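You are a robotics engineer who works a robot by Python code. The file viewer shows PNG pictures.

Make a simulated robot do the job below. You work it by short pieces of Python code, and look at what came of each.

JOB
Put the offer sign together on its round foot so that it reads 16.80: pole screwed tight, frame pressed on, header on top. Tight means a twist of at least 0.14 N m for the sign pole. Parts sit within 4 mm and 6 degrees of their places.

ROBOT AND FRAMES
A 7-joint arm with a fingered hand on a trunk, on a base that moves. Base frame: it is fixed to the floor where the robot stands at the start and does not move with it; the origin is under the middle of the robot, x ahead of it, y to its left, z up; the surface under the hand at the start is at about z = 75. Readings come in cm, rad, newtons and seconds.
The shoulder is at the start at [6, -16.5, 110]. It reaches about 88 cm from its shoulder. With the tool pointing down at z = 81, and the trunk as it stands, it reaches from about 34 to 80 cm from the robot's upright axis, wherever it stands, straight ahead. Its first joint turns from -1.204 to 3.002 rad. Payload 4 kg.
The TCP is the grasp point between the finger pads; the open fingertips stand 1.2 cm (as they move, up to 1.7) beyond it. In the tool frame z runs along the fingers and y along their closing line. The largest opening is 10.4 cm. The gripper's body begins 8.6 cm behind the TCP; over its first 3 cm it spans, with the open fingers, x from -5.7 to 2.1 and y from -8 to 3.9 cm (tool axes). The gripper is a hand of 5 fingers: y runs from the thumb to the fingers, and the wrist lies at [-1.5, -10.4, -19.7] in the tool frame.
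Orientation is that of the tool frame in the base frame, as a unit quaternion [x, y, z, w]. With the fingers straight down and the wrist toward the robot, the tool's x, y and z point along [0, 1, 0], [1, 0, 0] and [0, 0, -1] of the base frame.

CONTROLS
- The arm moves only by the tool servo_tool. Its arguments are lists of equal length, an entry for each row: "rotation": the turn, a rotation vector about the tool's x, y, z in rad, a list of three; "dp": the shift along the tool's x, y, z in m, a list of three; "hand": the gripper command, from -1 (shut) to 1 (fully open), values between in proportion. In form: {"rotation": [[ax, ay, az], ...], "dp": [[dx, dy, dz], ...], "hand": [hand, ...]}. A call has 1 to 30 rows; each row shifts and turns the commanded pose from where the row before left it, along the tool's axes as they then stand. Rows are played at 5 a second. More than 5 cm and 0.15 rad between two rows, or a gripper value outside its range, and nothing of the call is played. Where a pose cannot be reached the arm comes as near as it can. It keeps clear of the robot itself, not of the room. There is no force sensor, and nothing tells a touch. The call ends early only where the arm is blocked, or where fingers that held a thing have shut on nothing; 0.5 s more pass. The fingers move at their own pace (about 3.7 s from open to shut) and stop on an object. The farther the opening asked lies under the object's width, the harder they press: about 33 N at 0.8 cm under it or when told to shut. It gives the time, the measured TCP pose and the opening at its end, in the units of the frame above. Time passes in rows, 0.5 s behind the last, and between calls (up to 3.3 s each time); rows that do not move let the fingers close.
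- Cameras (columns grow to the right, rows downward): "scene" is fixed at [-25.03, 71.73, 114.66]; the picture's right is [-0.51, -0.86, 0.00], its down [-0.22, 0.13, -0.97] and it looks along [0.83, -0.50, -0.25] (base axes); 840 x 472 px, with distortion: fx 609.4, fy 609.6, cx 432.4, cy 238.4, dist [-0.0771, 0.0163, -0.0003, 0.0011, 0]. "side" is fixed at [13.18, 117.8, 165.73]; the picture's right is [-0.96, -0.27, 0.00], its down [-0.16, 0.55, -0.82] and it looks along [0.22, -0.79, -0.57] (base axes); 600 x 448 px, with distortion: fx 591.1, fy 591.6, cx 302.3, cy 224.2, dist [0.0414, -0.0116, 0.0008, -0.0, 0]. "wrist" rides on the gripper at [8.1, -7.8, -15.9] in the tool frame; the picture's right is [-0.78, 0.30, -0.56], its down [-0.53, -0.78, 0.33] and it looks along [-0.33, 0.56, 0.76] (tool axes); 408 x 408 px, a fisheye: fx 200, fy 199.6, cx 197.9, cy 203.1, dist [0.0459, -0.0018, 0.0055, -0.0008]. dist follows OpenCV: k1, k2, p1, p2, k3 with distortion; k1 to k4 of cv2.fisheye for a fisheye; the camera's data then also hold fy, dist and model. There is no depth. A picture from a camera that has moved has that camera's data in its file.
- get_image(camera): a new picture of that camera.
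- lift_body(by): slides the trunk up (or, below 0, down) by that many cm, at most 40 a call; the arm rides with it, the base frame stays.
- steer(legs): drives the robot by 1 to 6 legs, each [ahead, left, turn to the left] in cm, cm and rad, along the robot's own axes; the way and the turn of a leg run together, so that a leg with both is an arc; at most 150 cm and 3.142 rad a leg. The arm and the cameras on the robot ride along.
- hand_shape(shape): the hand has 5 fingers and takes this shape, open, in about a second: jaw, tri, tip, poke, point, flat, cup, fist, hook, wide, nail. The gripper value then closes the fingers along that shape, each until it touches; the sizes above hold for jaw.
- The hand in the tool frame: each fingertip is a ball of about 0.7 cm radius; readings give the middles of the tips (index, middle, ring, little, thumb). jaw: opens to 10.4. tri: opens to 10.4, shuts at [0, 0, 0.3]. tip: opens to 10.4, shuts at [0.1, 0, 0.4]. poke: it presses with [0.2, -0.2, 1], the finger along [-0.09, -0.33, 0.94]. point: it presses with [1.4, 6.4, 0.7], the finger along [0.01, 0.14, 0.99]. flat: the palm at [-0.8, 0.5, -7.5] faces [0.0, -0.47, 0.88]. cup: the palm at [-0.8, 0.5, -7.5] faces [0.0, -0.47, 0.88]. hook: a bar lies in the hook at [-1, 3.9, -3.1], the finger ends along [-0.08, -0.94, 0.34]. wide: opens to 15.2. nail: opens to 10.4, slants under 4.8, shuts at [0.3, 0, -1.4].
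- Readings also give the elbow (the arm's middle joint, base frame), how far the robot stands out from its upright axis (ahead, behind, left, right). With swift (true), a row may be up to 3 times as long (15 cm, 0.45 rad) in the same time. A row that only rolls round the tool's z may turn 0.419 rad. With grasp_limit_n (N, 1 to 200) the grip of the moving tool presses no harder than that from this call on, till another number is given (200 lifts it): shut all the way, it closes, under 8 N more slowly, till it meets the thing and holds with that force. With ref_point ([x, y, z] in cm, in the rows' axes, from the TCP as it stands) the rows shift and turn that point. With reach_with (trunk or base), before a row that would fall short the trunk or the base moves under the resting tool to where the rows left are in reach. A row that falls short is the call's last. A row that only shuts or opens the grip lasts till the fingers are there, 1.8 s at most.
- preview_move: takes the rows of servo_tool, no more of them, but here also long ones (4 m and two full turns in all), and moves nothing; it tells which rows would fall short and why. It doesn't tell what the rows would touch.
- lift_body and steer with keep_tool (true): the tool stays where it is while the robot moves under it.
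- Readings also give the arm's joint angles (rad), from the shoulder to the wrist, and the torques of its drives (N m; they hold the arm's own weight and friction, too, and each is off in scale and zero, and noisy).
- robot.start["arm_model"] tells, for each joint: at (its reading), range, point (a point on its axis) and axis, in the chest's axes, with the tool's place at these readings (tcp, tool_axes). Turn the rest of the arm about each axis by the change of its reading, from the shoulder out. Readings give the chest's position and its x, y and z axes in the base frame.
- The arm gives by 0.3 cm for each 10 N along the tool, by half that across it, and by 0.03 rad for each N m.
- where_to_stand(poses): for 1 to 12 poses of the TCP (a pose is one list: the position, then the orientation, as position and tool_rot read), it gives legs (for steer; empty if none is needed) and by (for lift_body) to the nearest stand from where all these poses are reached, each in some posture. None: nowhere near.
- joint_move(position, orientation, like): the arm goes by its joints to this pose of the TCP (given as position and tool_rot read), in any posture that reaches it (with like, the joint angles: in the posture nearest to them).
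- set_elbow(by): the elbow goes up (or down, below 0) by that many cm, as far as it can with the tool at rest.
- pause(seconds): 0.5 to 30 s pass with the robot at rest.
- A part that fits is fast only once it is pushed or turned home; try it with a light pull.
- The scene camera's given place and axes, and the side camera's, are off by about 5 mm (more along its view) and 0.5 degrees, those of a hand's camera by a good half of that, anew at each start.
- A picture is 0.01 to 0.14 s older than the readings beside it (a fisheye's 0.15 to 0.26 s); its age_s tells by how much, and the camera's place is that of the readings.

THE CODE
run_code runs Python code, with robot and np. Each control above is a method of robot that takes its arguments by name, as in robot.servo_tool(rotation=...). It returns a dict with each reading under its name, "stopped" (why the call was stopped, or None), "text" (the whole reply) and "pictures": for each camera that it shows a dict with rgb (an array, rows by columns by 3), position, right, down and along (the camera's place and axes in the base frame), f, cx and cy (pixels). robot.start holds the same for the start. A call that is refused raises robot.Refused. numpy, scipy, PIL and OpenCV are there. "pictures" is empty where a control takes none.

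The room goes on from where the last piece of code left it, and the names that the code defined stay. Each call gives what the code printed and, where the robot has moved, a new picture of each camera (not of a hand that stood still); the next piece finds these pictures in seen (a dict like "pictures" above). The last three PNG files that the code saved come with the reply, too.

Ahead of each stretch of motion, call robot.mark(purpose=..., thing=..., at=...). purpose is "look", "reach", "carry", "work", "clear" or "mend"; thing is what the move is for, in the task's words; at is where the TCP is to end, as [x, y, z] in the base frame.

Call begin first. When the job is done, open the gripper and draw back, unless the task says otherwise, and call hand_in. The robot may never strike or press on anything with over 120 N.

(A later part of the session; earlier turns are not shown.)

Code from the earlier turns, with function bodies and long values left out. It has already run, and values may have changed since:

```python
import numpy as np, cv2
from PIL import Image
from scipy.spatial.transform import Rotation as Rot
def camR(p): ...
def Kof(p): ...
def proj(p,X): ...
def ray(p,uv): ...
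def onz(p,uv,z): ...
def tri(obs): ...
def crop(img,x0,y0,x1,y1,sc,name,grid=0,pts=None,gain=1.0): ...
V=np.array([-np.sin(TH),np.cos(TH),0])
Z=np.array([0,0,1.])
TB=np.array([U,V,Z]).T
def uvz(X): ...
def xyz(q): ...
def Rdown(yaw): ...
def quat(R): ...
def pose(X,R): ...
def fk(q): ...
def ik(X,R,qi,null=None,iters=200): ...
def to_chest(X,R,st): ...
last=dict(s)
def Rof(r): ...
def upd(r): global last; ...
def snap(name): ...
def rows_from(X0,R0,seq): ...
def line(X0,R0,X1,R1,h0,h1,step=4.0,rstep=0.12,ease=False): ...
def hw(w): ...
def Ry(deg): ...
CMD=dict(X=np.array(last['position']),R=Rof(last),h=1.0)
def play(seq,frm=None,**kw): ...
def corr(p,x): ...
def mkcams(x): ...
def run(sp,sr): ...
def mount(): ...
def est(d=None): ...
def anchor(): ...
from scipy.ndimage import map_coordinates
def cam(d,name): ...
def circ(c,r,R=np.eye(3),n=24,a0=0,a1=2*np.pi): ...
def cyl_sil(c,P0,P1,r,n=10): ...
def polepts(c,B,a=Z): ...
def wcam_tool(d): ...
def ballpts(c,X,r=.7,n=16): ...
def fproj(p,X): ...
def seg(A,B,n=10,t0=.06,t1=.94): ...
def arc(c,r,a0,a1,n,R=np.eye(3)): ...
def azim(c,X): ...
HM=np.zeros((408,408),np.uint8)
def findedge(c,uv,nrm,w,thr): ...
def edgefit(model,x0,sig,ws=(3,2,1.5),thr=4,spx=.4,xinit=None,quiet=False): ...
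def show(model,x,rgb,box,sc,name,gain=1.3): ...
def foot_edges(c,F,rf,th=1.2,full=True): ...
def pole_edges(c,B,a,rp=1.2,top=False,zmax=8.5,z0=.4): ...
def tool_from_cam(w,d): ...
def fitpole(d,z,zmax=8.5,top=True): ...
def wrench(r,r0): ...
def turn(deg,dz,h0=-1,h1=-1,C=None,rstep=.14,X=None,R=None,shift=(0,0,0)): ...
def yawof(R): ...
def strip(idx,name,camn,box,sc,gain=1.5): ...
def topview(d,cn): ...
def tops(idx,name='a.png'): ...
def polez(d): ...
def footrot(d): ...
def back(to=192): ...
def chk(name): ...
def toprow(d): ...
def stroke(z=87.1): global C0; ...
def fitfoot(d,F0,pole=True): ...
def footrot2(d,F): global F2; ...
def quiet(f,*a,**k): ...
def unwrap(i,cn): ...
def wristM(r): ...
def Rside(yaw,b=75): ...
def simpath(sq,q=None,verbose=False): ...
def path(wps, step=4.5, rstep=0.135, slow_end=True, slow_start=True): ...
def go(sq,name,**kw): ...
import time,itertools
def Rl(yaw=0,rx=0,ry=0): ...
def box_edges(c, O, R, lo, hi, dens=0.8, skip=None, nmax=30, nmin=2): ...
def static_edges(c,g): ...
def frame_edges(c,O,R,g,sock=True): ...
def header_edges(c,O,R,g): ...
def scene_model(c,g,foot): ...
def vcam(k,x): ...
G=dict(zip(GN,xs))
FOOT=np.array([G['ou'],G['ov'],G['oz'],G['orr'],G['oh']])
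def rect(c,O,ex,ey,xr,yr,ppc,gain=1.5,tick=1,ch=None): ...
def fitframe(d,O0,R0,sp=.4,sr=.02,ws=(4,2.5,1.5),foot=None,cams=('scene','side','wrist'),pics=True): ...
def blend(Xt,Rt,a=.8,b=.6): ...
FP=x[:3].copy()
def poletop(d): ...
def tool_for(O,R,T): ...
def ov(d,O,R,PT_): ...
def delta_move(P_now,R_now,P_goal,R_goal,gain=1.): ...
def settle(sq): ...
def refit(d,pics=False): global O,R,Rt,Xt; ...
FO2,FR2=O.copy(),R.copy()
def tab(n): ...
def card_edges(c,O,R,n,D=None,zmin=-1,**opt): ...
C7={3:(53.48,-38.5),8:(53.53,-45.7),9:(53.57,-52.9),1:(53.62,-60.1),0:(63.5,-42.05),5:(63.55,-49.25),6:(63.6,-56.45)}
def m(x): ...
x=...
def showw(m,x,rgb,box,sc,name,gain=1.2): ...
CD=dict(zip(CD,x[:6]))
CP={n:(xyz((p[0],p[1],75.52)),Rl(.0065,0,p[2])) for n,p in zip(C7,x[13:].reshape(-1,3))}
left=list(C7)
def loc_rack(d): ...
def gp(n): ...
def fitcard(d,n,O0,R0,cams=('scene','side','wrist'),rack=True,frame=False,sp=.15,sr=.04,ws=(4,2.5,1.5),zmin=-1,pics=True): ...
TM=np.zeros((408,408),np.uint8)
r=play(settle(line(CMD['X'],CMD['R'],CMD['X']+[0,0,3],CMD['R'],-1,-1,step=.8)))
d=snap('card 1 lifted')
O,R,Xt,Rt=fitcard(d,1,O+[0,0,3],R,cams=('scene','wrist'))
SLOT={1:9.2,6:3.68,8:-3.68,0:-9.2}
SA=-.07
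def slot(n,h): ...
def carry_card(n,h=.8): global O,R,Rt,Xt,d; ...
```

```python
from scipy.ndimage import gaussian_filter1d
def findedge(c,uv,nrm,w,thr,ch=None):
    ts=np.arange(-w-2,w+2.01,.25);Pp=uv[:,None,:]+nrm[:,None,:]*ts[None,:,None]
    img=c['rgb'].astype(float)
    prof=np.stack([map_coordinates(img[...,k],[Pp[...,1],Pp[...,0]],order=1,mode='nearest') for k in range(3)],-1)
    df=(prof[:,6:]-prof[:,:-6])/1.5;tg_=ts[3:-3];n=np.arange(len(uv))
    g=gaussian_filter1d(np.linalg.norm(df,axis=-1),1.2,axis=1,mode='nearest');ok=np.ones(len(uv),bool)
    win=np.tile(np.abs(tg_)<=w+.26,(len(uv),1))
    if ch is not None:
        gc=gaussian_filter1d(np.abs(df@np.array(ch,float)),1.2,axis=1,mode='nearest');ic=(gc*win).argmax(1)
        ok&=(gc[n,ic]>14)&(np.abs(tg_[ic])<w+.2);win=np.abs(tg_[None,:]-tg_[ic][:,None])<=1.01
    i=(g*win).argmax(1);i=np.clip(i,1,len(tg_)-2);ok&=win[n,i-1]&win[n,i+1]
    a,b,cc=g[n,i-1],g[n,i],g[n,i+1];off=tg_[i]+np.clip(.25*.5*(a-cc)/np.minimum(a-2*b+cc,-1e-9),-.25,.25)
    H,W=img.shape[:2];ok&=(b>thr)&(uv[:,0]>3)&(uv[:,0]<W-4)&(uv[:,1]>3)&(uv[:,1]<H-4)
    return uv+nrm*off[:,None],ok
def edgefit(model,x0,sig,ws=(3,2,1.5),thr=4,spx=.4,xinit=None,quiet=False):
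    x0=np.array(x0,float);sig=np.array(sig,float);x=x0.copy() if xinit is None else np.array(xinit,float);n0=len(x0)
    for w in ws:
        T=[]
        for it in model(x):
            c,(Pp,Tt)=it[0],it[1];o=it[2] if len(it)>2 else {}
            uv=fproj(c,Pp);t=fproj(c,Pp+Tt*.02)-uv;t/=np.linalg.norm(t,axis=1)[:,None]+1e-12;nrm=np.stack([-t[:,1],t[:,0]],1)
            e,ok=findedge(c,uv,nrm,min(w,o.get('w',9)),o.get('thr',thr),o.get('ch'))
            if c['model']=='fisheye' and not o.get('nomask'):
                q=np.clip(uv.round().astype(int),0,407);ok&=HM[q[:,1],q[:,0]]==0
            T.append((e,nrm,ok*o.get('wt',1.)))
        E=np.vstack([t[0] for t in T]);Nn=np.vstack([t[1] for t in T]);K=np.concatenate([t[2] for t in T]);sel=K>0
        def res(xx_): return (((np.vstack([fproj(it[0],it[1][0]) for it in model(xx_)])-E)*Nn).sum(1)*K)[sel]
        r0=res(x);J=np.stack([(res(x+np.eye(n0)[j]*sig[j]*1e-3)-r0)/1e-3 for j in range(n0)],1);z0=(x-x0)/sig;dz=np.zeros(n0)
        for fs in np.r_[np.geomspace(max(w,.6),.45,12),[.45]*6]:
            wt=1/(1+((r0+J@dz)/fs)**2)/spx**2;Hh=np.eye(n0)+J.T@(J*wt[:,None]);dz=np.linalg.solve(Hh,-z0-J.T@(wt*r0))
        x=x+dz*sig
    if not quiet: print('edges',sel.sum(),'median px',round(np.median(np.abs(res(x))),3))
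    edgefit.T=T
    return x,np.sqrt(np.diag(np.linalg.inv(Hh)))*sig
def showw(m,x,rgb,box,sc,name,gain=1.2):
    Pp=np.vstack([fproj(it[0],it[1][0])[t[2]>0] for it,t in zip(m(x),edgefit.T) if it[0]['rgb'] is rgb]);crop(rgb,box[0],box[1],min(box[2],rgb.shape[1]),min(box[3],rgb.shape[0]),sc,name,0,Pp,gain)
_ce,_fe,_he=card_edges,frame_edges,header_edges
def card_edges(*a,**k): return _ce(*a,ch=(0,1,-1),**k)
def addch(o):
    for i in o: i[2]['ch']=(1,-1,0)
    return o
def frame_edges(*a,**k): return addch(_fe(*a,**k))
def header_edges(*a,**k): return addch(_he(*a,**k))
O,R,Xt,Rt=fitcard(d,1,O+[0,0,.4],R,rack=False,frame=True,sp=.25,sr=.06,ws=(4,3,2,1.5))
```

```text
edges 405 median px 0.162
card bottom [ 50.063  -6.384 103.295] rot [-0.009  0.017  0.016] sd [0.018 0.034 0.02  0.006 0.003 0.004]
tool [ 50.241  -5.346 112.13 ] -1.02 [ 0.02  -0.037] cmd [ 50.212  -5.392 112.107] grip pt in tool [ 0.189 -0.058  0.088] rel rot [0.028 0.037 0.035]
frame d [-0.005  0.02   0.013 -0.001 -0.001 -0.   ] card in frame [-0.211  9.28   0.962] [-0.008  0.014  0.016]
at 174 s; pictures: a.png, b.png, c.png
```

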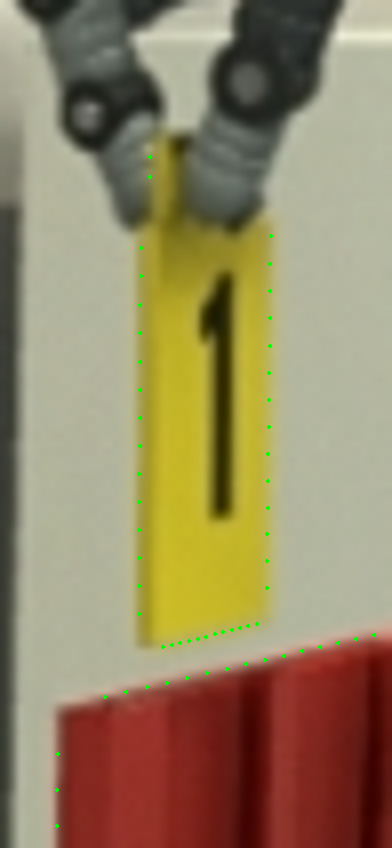

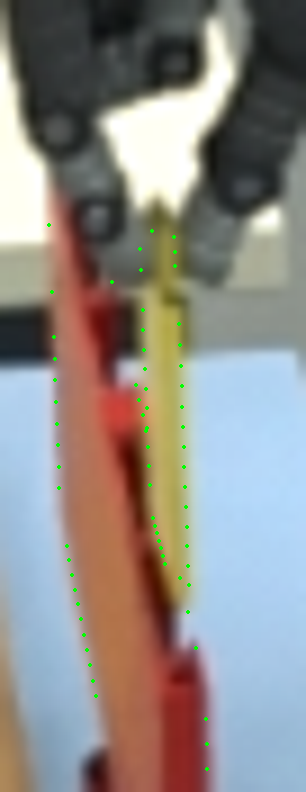

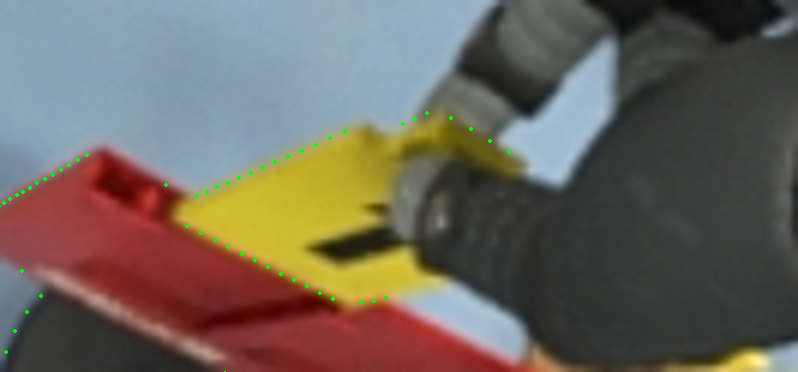

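```python
SA=-.02
def to_slot(n,h,step=.3,**kw):
    global O,R,Xt,Rt,d
    Fo,Fr=d['frame'];Pg=Fo+Fr@[SA,SLOT[n],h]
    X1,R1=delta_move(O,R,Pg,Fr,.85)
    r=play(settle(settle(line(CMD['X'],CMD['R'],X1,R1,-1,-1,step=step))));d=snap('card %d h %g'%(n,h))
    O,R,Xt,Rt=fitcard(d,n,Pg,Fr,rack=False,frame=True,sp=.2,sr=.03,ws=(3,2,1.5),**kw)
to_slot(1,.2)
```

```text
t 174.8 stop None uvz [ 50.16  -5.56 111.21] yaw -1.89 zaxis [ 0.033 -0.031 -0.999] w 0.19
   err uvz [-0.15 -0.03 -0.14] rot [0.001 0.004 0.001] q [1.482, 0.817, -1.131, 2.361, 1.087, -1.838, 1.363] tau [12.06, 0.39, 8.71, -2.11, -0.55, 0.22, 0.09] chest z 121.9
snap 71 card 1 h 0.2
edges 387 median px 0.151
card bottom [ 50.149  -6.335 102.519] rot [0.003 0.006 0.002] sd [0.019 0.036 0.02  0.006 0.003 0.004]
tool [ 50.267  -5.395 111.35 ] -1.82 [ 0.031 -0.031] cmd [ 50.311  -5.536 111.353] grip pt in tool [ 0.178 -0.077  0.07 ] rel rot [0.034 0.037 0.034]
frame d [-0.008  0.011  0.019  0.    -0.    -0.   ] card in frame [-0.121  9.338  0.174] [0.003 0.003 0.002]
at 175 s; pictures: scene, wrist, side, a.png, b.png, c.png
```

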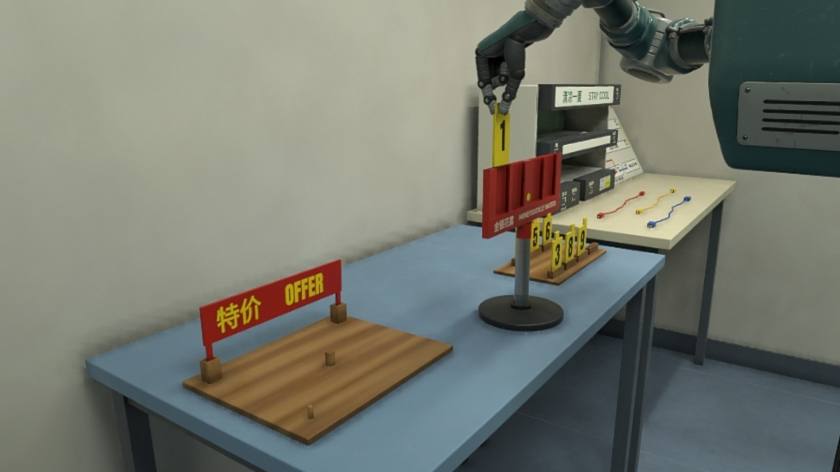

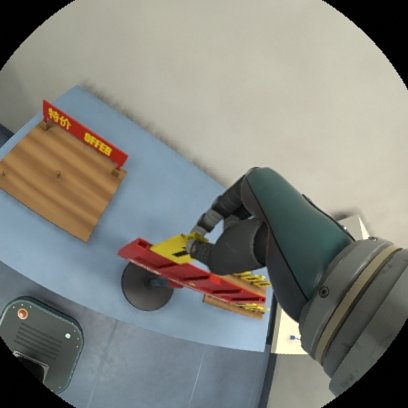

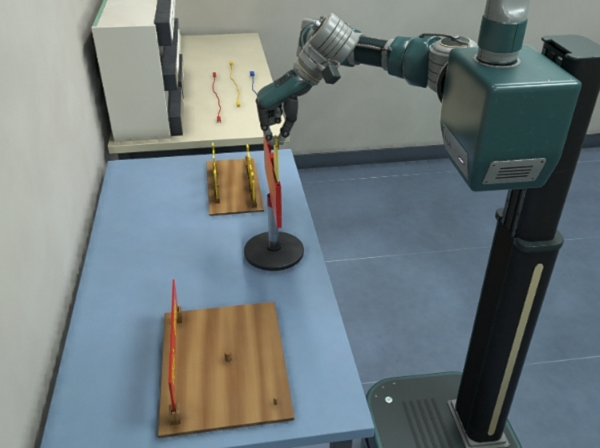

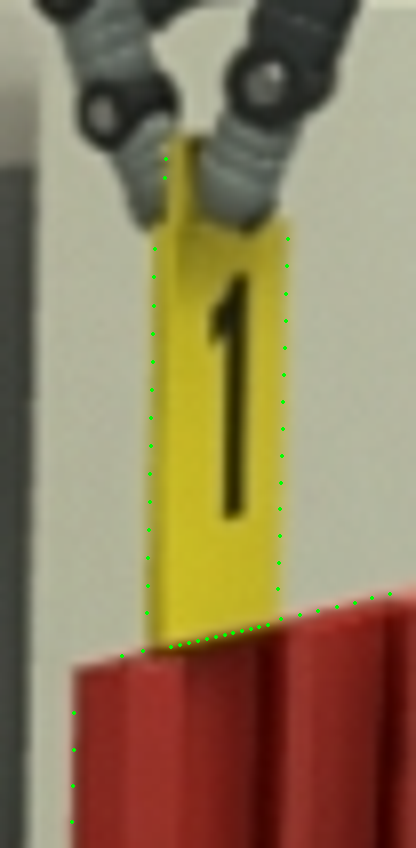

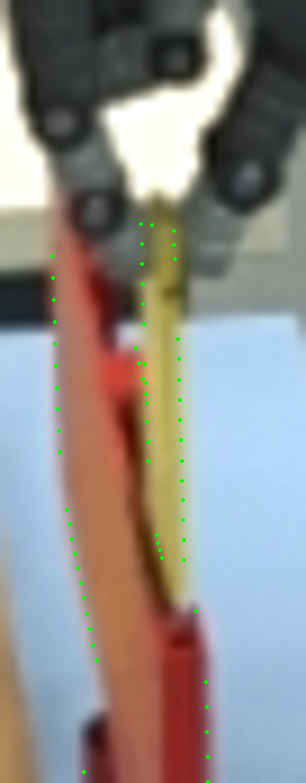

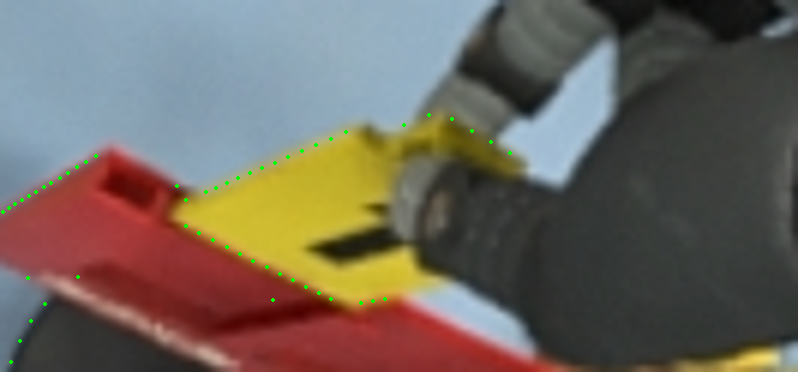

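```python
def topv(d,n,h=0):
    Fo,Fr=d['frame'];return rect(d['w'],Fo+h*Z,-Fr[:,1],-Fr[:,0],(-SLOT[n]-5,-SLOT[n]+5),(-2,2),100,tick=.5,gain=1.4)
t0_=topv(d,1)
rfree=last
Xa=CMD['X']+xyz((.1,-.1,-.05))
r=play(settle([(Xa,CMD['R'],-1)]+line(Xa,CMD['R'],Xa+[0,0,-.8],CMD['R'],-1,-1,step=.17)));d=snap('card 1 in');print(wrench(r,rfree))
O,R,Xt,Rt=fitcard(d,1,O+xyz((.1,-.1,-.85)),R,rack=False,frame=True,sp=.2,sr=.03,ws=(3,2,1.5))
Image.fromarray(np.vstack([t0_,topv(d,1)])).save('b.png')
```

```text
t 176.9 stop None uvz [ 50.14  -5.6  110.47] yaw -1.89 zaxis [ 0.033 -0.031 -0.999] w 0.19
   err uvz [-0.27  0.04 -0.03] rot [0.001 0.004 0.001] q [1.567, 0.855, -1.25, 2.368, 1.103, -1.758, 1.398] tau [11.5, -0.14, 8.74, -2.13, -0.6, 0.16, 0.15] chest z 121.89
snap 72 card 1 in
[ 0.2   1.12 -0.7  -0.21 -0.07 -0.2 ]
edges 362 median px 0.145
card bottom [ 50.187  -6.449 101.739] rot [ 0.012  0.005 -0.001] sd [0.019 0.036 0.022 0.006 0.003 0.004]
tool [ 50.295  -5.586 110.621] -1.83 [ 0.032 -0.032] cmd [ 50.411  -5.636 110.503] grip pt in tool [ 0.185 -0.069  0.111] rel rot [0.043 0.038 0.031]
frame d [-0.012  0.022  0.02   0.    -0.001 -0.   ] card in frame [-0.075  9.212 -0.609] [ 0.011  0.003 -0.002]
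at 177 s; pictures: scene, wrist, side, a.png, c.png, b.png
```

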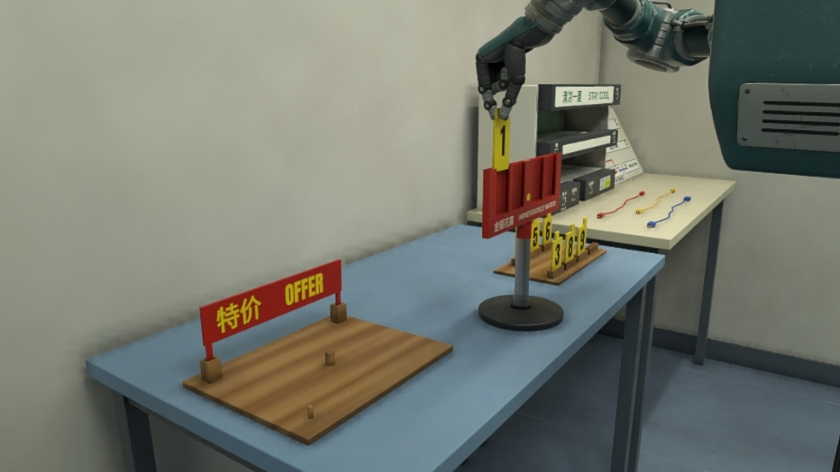

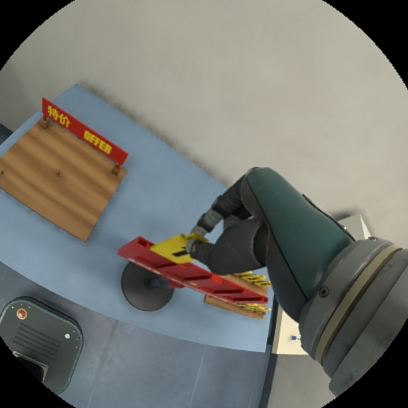

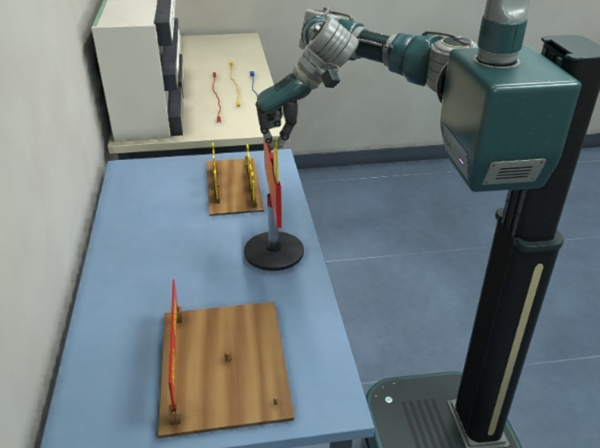

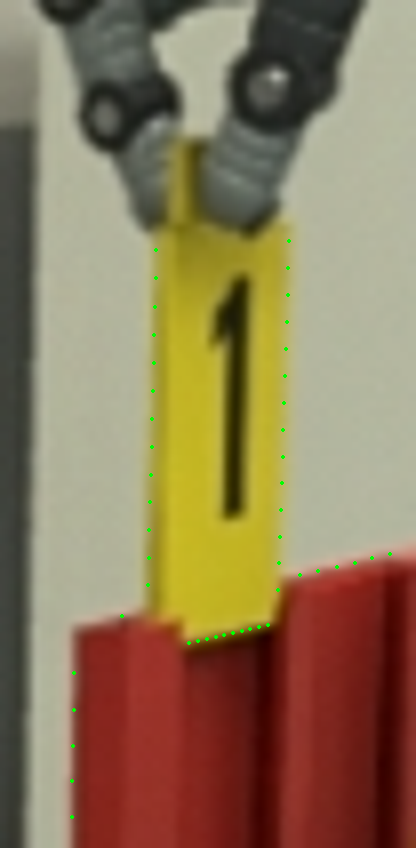

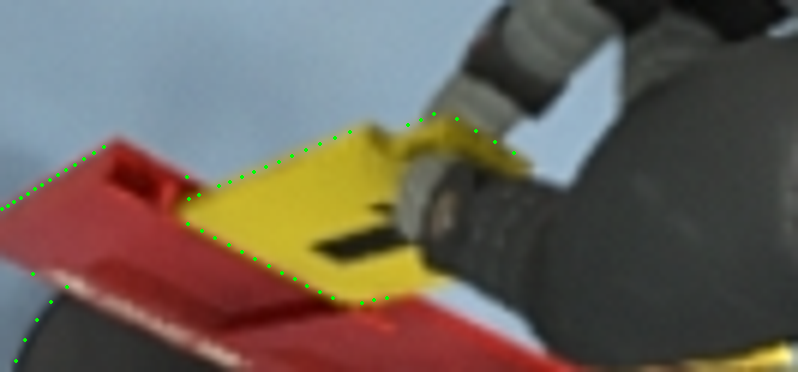

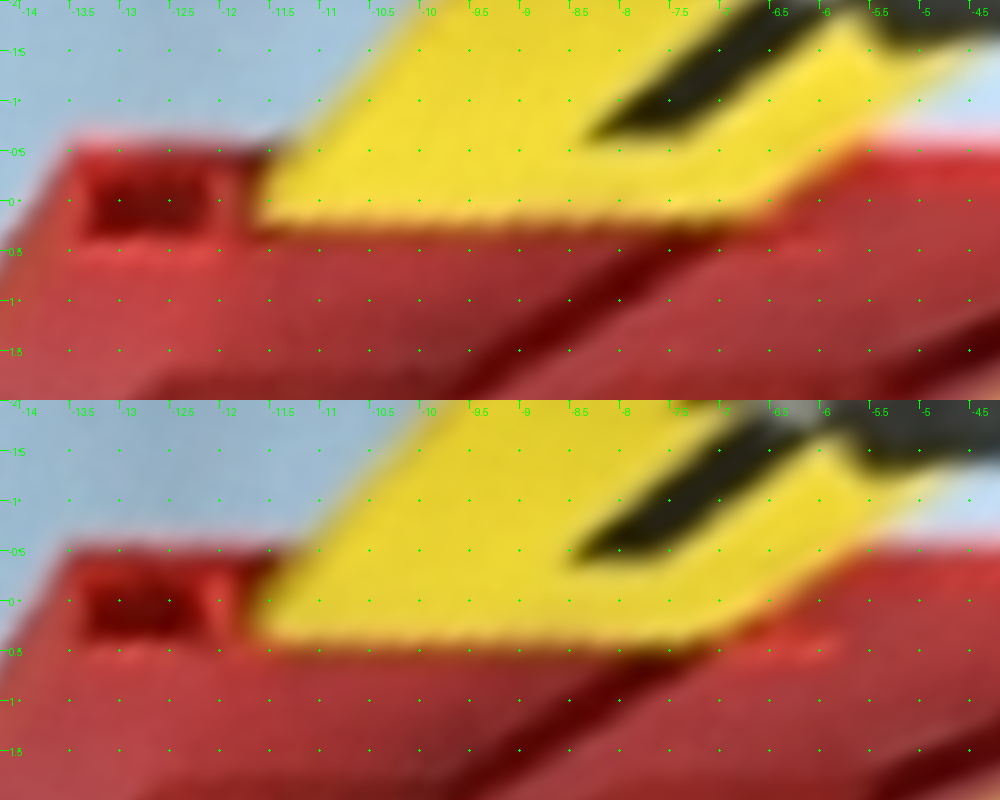

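```python
def slide(n):
    global O,R,Xt,Rt,d
    Fo,Fr=d['frame'];p=Fr.T@(O-Fo);top=Fr.T@(O+8.75*R[:,2]-Fo);dz=-7.5-p[2]
    sh=Fr@[np.clip(-.05-top[0],-.15,.15),np.clip(SLOT[n]-top[1],-.15,.15),dz]
    r=play(settle(path([(CMD['X']+sh,CMD['R'],-1)],step=.9)));d=snap('card %d down'%n);print(wrench(r,rfree))
    O,R,Xt,Rt=fitcard(d,n,Fo+Fr@[-.05,SLOT[n],-7.45],Fr,rack=False,frame=True,sp=.2,sr=.01,ws=(3,2,1.5),zmin=7.6,pics=False)
    crop(d['scene']['rgb'],470,115,575,250,7,'a.png');crop(d['wrist']['rgb'],110,200,290,320,6,'b.png',gain=1.2)
slide(1)
```

```text
t 179.2 stop None uvz [ 50.33  -5.51 103.67] yaw -1.89 zaxis [ 0.033 -0.031 -0.999] w 0.33
   err uvz [-0.06  0.03  0.06] rot [0.001 0.004 0.001] q [1.41, 0.874, -1.354, 2.402, 0.881, -1.679, 1.433] tau [11.75, 0.47, 8.89, -1.11, -0.63, 0.06, 0.16] chest z 121.89
snap 73 card 1 down
[-2.62 -0.41  0.15 -0.   -0.52 -0.12]
edges 252 median px 0.144
card bottom [50.161 -6.516 94.948] rot [-0.     0.005 -0.005] sd [0.032 0.051 0.079 0.01  0.01  0.009]
tool [ 50.36   -5.531 103.74 ] -1.86 [ 0.034 -0.031] cmd [ 50.394  -5.548 103.611] grip pt in tool [ 0.16  -0.153  0.032] rel rot [0.03  0.039 0.028]
frame d [-0.013 -0.004  0.018 -0.    -0.001 -0.001] card in frame [-0.086  9.171 -7.392] [-0.     0.003 -0.005]
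at 179 s; pictures: scene, wrist, side, a.png, b.png
```

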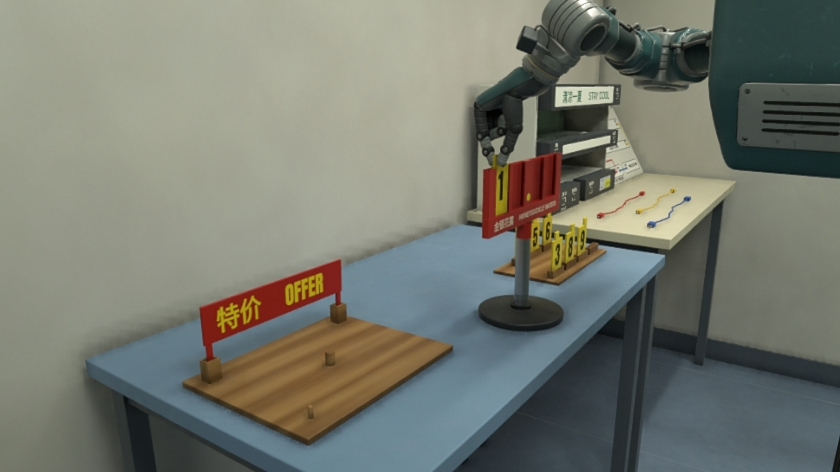

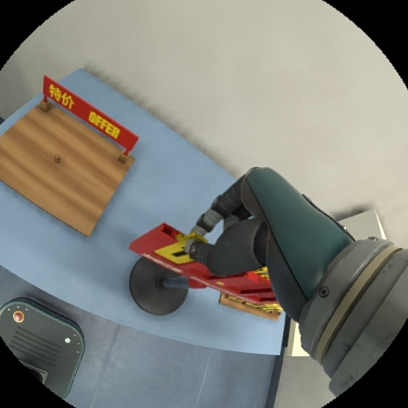

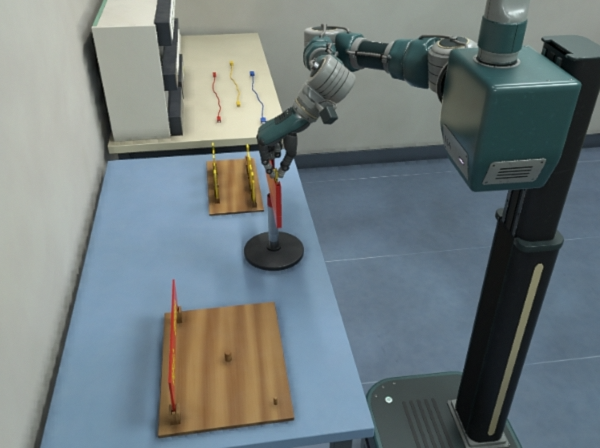

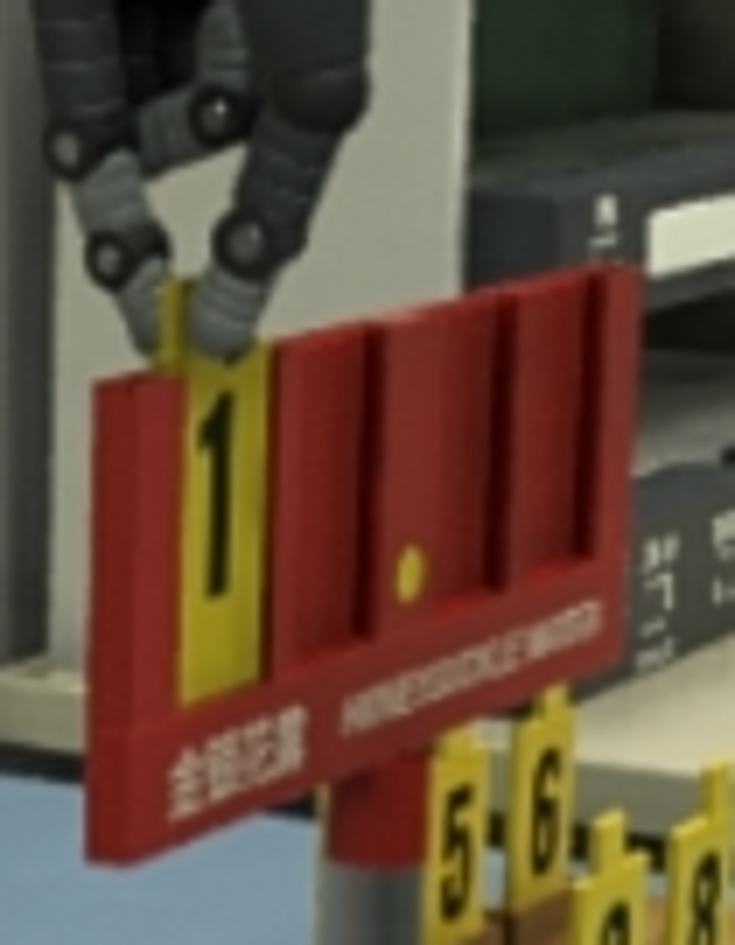

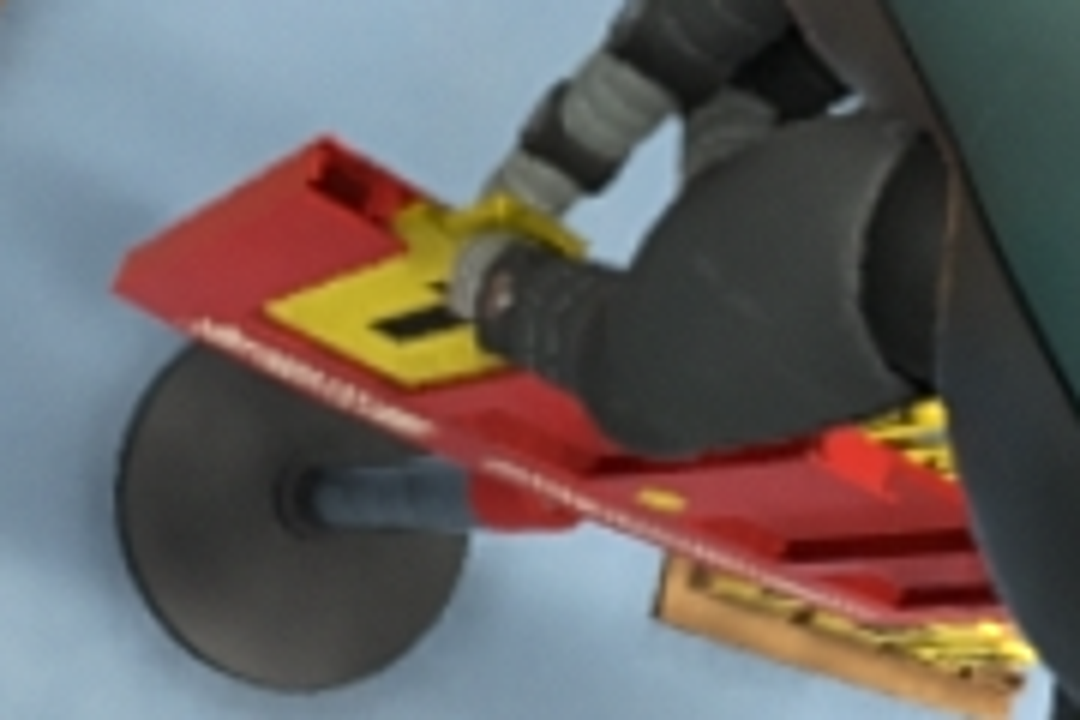

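```python
def release_and_next(prev,n):
    global Xt,Rt,d
    blend(Xt,Rt,.5,.4)
    robot.mark(purpose='clear',thing='digit card %d'%prev,at=(CMD['X']+[0,0,3]).tolist())
    play([(CMD['X'],CMD['R'],hw(2.0))])
    g=uvz(gp(n));p=uvz(CMD['X'])
    robot.mark(purpose='reach',thing='digit card %d'%n,at=gp(n).tolist())
    w=[(xyz((p[0],p[1],107)),CMD['R'],hw(2.4))]
    w+=[(xyz(((p[0]+g[0])/2,-32.5,106)),Ry(.37),hw(2.4)),(xyz((g[0],g[1]+.6,94)),Ry(.37),hw(2.4)),(xyz((g[0],g[1],87.2)),Ry(.37),hw(2.4))]
    sq=settle(path(w,step=4.2));print(len(sq));simpath(sq)
    d=go(sq,'over card %d'%n);Xt,Rt=loc_rack(d);print(uvz(gp(n)-Xt))
    crop(d['wrist']['rgb'],90,150,270,320,5,'a.png',10,gain=1.2);crop(d['scene']['rgb'],470,135,620,285,6,'b.png')
release_and_next(1,6)
```

```text
t 180.9 stop None uvz [ 50.32  -5.51 103.67] yaw -1.89 zaxis [ 0.033 -0.031 -0.999] w 1.97
   err uvz [-0.05  0.03 -0.01] rot [0.    0.002 0.   ] q [1.412, 0.874, -1.354, 2.402, 0.883, -1.679, 1.433] tau [12.02, 0.81, 9.03, -1.04, -0.58, 0.18, 0.08] chest z 121.89
19
end [ 1.08  1.1  -1.23  0.64  1.95 -0.8  -0.73] min|q6| 0.8 max step 0.2 margin [1.5  1.1  1.21 0.11 0.92 0.32 1.57] elbow [ 27. -42. 114.]
t 185.7 stop None uvz [ 63.74 -57.03  86.91] yaw 0.47 zaxis [ 0.006  0.002 -1.   ] w 2.33
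   err uvz [ 0.08 -0.09 -0.29] rot [ 0.002 -0.006  0.002] q [1.072, 1.127, -1.23, 0.705, 1.929, -0.78, -0.686] tau [12.63, 6.37, 7.56, -0.6, 0.22, 0.56, 0.11] chest z 121.81
snap 74 over card 6
edges 197 median px 0.216
tool [ 63.876 -56.924  86.916] 0.39 [ 0.005 -0.005] cmd [ 63.655 -56.937  87.2  ]
[-0.221 -0.014 -2.246]
at 186 s; pictures: scene, wrist, side, a.png, b.png
```

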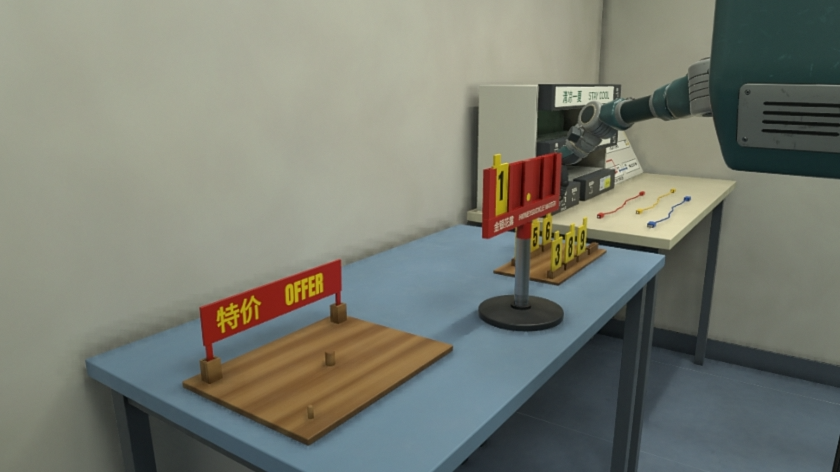

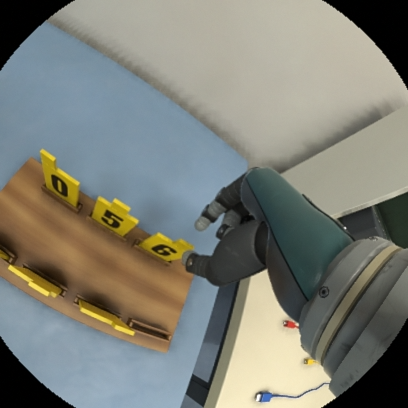

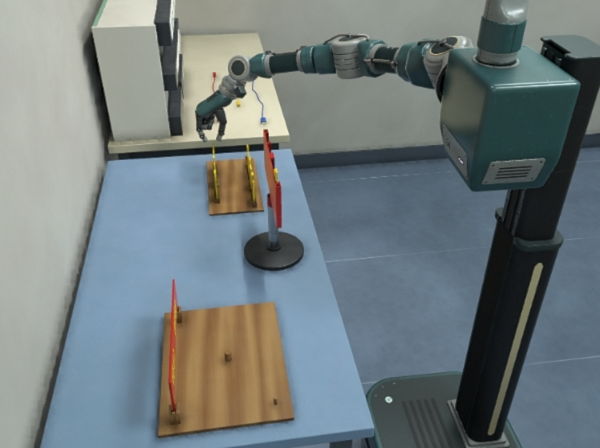

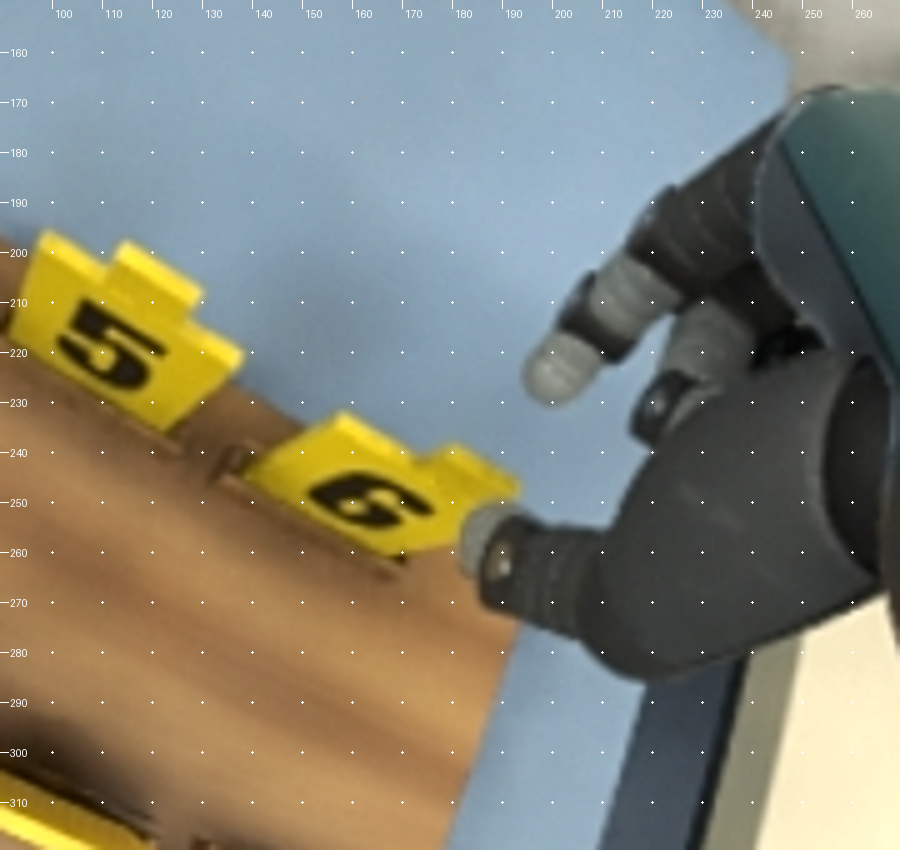

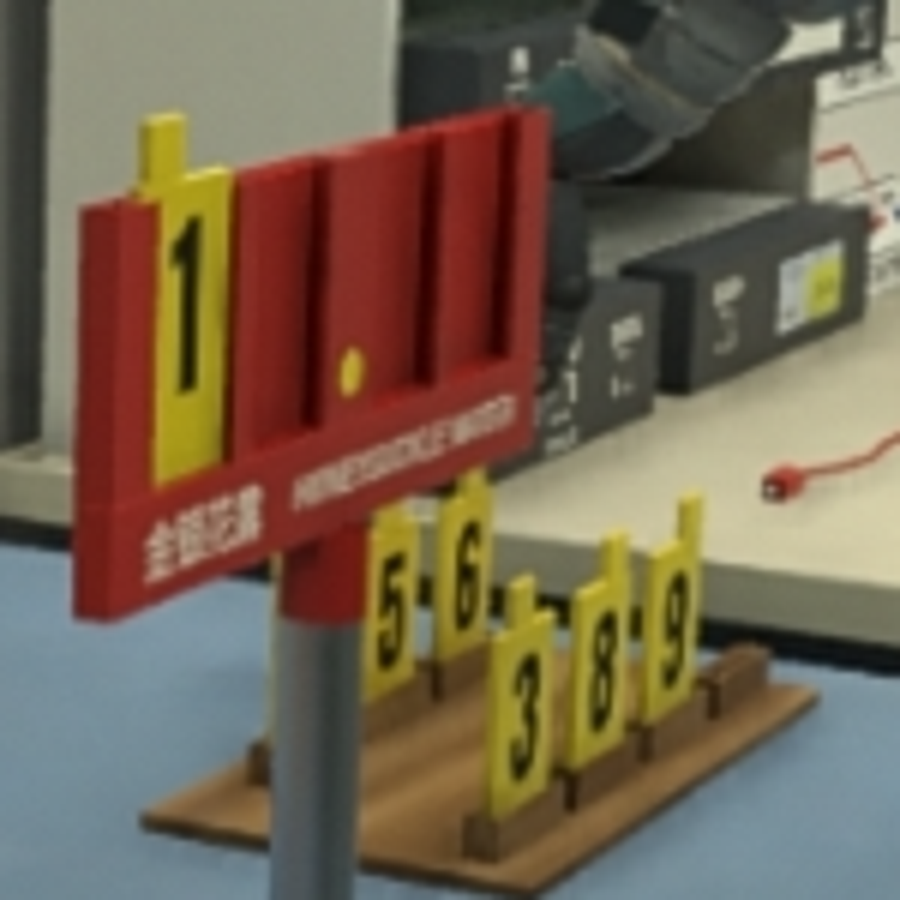

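```python
def pick(n):
    global O,R,Xt,Rt,d
    blend(Xt,Rt,.6,.4)
    d=go(settle(path([(gp(n),Ry(.37),hw(1.5))],step=1.5)),'at card %d'%n);Xt,Rt=loc_rack(d);e=gp(n)-Xt;print('err',uvz(e))
    assert np.linalg.norm(e)<.35
    X1=CMD['X']+(e*.8 if np.linalg.norm(e)>.1 else 0)
    r=play(([(X1,CMD['R'],hw(1.5))] if np.linalg.norm(e)>.1 else [])+[(X1,CMD['R'],-1)],grasp_limit_n=7);print(r['fingertips'])
    robot.mark(purpose='carry',thing='digit card %d'%n,at=(slot(n,1.4)+FR2[:,1]*tab(n)).tolist())
    r=play(settle(line(CMD['X'],CMD['R'],CMD['X']+xyz((-.08,.05,3)),CMD['R'],-1,-1,step=.8)));d=snap('card %d lifted'%n)
    left.remove(n);O,R=CP[n]
    O,R,Xt,Rt=fitcard(d,n,O+[0,0,3.1],R,cams=('scene','wrist') if n!=0 else ('wrist',),sp=.12)
strip([73,74],'c.png','scene',(480,140,520,225),10,1.3)
pick(6)
```

```text
t 187.4 stop None uvz [ 63.5  -57.04  84.71] yaw 0.56 zaxis [ 0.001  0.003 -1.   ] w 1.61
   err uvz [-0.16 -0.1   0.04] rot [ 0.003 -0.001  0.003] q [1.026, 1.093, -1.204, 0.649, 1.957, -0.764, -0.74] tau [12.24, 6.8, 7.31, -0.39, 0.24, 0.72, 0.15] chest z 121.81
snap 75 at card 6
edges 183 median px 0.242
tool [ 63.638 -56.979  84.821] 0.39 [-0.001 -0.005] cmd [ 63.655 -56.937  84.67 ]
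err [ 0.017  0.042 -0.151]
t 189.1 stop None uvz [ 63.54 -57.07  84.66] yaw 0.56 zaxis [ 0.  0. -1.] w 0.08
   err uvz [-0.13 -0.17  0.11] rot [-0.    -0.     0.003] q [1.026, 1.087, -1.203, 0.642, 1.958, -0.766, -0.744] tau [12.18, 7.07, 7.25, -0.58, 0.31, 0.54, 0.1] chest z 121.81
[[0.06, 0.58, 0.39], [-0.92, -0.23, -5.26], [-2.51, -0.68, -6.02], [-3.61, -0.67, -6.68], [0.01, -0.75, 0.21]]
t 190.3 stop None uvz [ 63.47 -56.86  87.8 ] yaw 0.56 zaxis [-0.001  0.002 -1.   ] w 0.07
   err uvz [-0.12 -0.01  0.25] rot [0.002 0.001 0.003] q [1.07, 1.15, -1.216, 0.747, 1.894, -0.792, -0.648] tau [12.52, 6.02, 8.5, -1.27, 0.3, 0.59, 0.07] chest z 121.81
snap 76 card 6 lifted
edges 221 median px 0.216
card bottom [ 63.649 -56.821  78.389] rot [-0.045 -0.024 -0.062] sd [0.038 0.048 0.057 0.008 0.004 0.012]
tool [ 63.56  -56.71   87.346] 0.43 [-0.001 -0.004] cmd [ 63.589 -56.854  87.55 ] grip pt in tool [-0.196 -0.144  0.197] rel rot [-0.041 -0.025 -0.07 ]
at 190 s; pictures: scene, wrist, side, c.png, a.png, b.png
```

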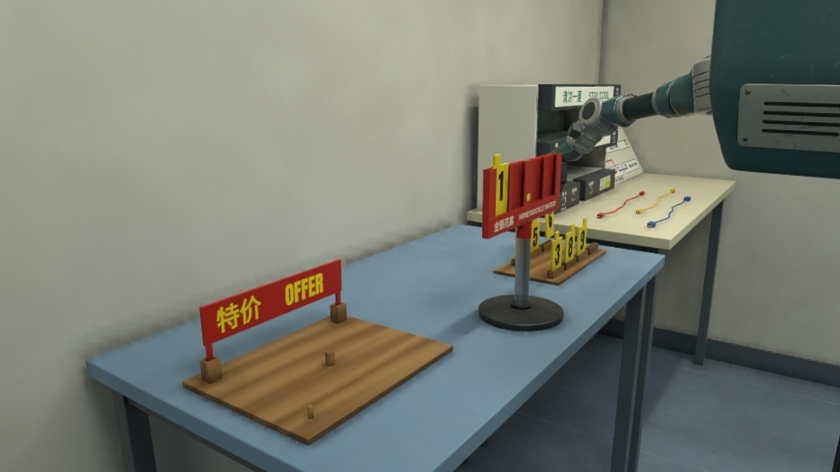

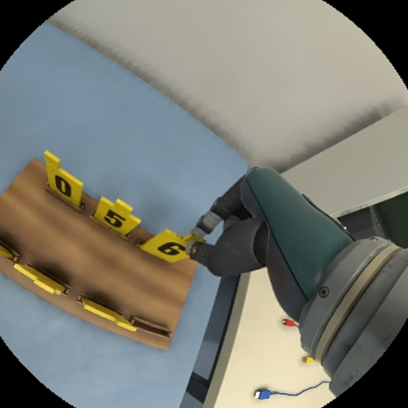

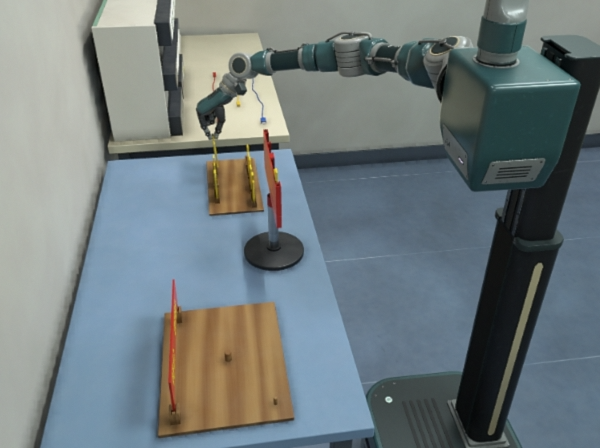

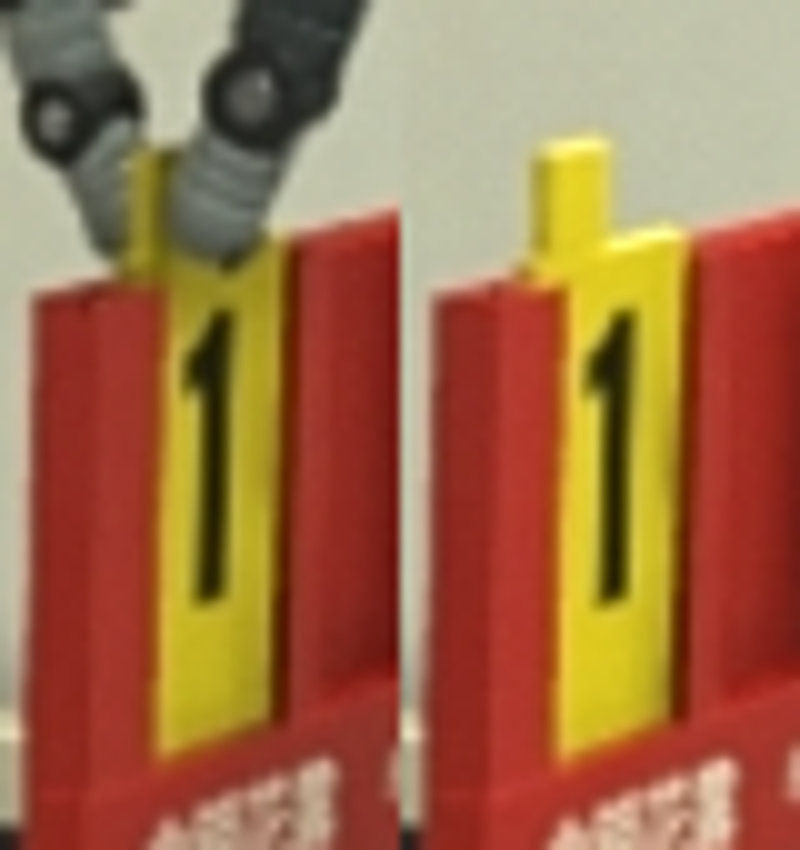

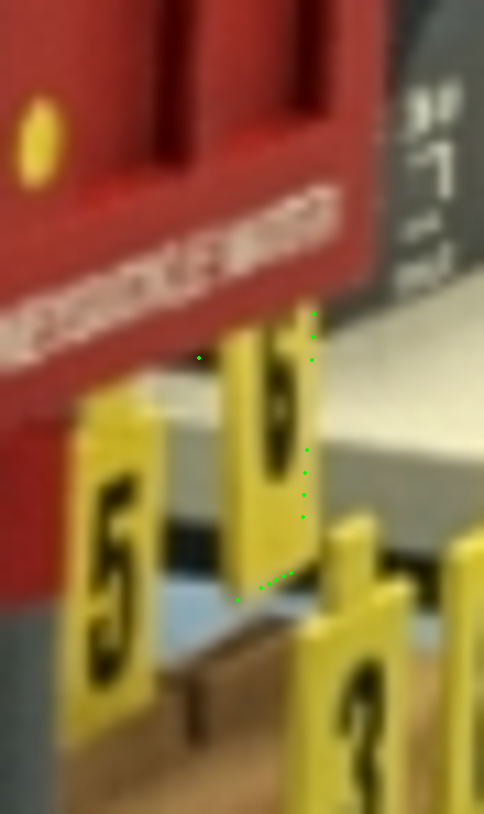

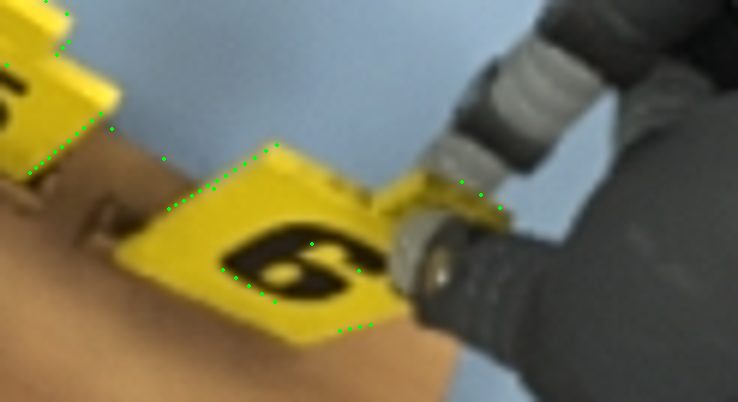

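```python
def card_mask_score(d,n,O,R):
    c=d['w'];b=(4.5-n)*CD['k'];M=np.zeros((408*4,408*4),np.uint8)
    for lo,hi in [((-.15,-2.37,0),(.15,2.37,8.03)),((-.15,b-.88,8),(.15,b+.88,9.6))]:
        uv=fproj(c,O+np.array(list(itertools.product(*zip(lo,hi))))@R.T);cv2.fillConvexPoly(M,cv2.convexHull(((uv+.5)*4-.5).round().astype(np.int32)),255)
    M=cv2.resize(M,(408,408),interpolation=cv2.INTER_AREA)>127;im=c['rgb'].astype(float)
    Y=((im[...,1]-im[...,2])>.55*im[...,1])&(im[...,1]>.72*im[...,0])&(im[...,1]>60);dark=im.max(2)<70
    near=(cv2.dilate(M.astype(np.uint8),np.ones((13,13)))>0)&(TM==0)
    return ((M&~Y&~dark)|(~M&Y))[near].sum()
def fitcard_ms(d,n,O0,R0,**kw):
    gl=np.array([0,(4.5-n)*CD['k'],8.75]);P0=O0+R0@gl;best=None
    for ry in (-.05,0,.05,.1):
        R1=Rot.from_rotvec(V*ry).as_matrix()@R0;O,R,_,_=quiet(fitcard,d,n,P0-R1@gl,R1,**{**kw,'pics':False});sc_=card_mask_score(d,n,O,R);print(ry,sc_,end='; ')
        if best is None or sc_<best[0]: best=(sc_,R)
    print();return fitcard(d,n,P0-best[1]@gl,best[1],**kw)
O,R,Xt,Rt=fitcard_ms(d,6,CP[6][0]+[0,0,3.1],CP[6][1],cams=('scene','wrist'),sp=.12)
```

```text
-0.05 355; 0 401; 0.05 403; 0.1 313; 
edges 242 median px 0.223
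card bottom [ 62.753 -56.211  78.607] rot [-0.016  0.054  0.062] sd [0.033 0.037 0.064 0.006 0.003 0.006]
tool [ 63.565 -56.705  87.36 ] 0.45 [-0.    -0.004] cmd [ 63.589 -56.854  87.55 ] grip pt in tool [ 0.161 -0.311  0.01 ] rel rot [-0.012  0.054  0.055]
at 190 s; pictures: a.png, b.png
```

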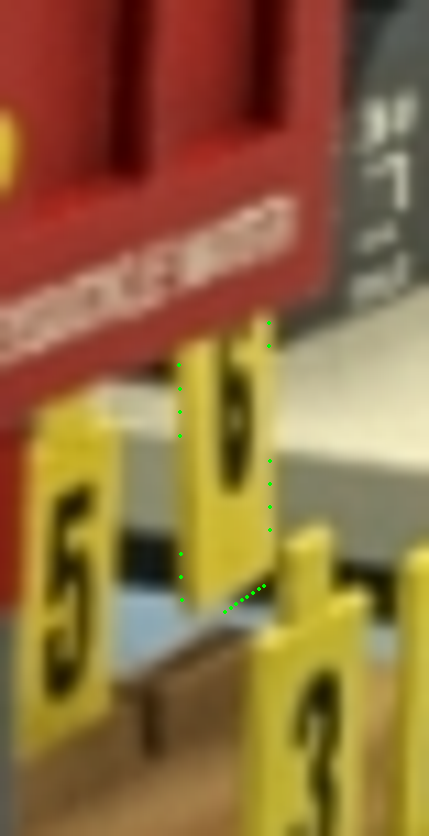

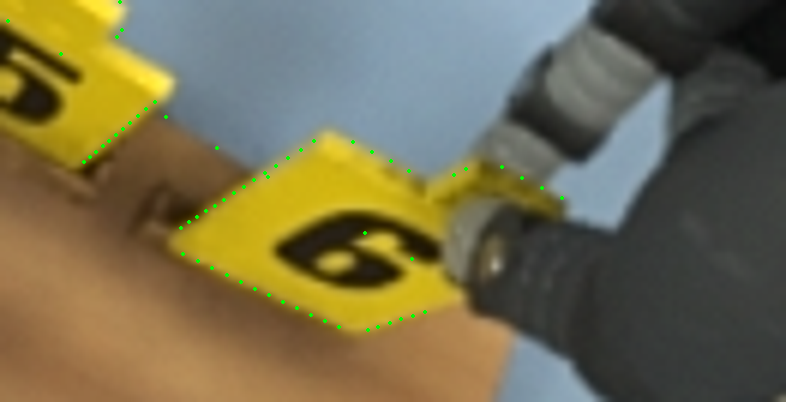

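```python
gl=np.array([0,tab(6),8.75])
O,R,Xt,Rt=fitcard(d,6,Xt+Rt@[.1,-.1,.1]-R@gl,R,cams=('wrist',),sp=.08,pics=False)
blend(*est(),.3,.2)
carry_card(6,.9)
```

```text
edges 223 median px 0.205
card bottom [ 62.787 -56.277  78.444] rot [-0.025  0.057  0.067] sd [0.034 0.035 0.066 0.005 0.003 0.007]
tool [ 63.565 -56.705  87.351] 0.44 [-0.001 -0.004] cmd [ 63.589 -56.854  87.55 ] grip pt in tool [ 0.178 -0.249  0.162] rel rot [-0.021  0.057  0.059]
18
end [ 1.54  1.13 -1.16  2.37  1.17 -1.6   1.22] min|q6| 0.79 max step 0.17 margin [1.41 0.96 1.32 0.14 0.97 0.38 1.78] elbow [ 28. -43. 122.]
t 195.2 stop None uvz [ 50.44 -13.   112.04] yaw -3.19 zaxis [ 0.054  0.019 -0.998] w 0.07
   err uvz [-0.08 -0.3  -0.1 ] rot [-0.001 -0.     0.003] q [1.557, 1.147, -1.185, 2.382, 1.178, -1.59, 1.22] tau [8.79, 0.22, 8.69, -2.61, -0.46, 0.4, 0.15] chest z 122.08
snap 77 card 6 over slot
edges 382 median px 0.179
card bottom [ 50.109 -12.324 103.06 ] rot [-0.006  0.019  0.013] sd [0.02  0.035 0.019 0.005 0.003 0.004]
tool [ 50.454 -12.926 112.115] -3.22 [0.049 0.02 ] cmd [ 50.52  -12.693 112.144] grip pt in tool [ 0.149 -0.198  0.298] rel rot [-0.028  0.067  0.068]
frame d [-0.007  0.007  0.008  0.001 -0.    -0.   ] card in frame [-0.165  3.353  0.725] [-0.008  0.016  0.012]
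at 195 s; pictures: scene, wrist, side, a.png, b.png, c.png
```

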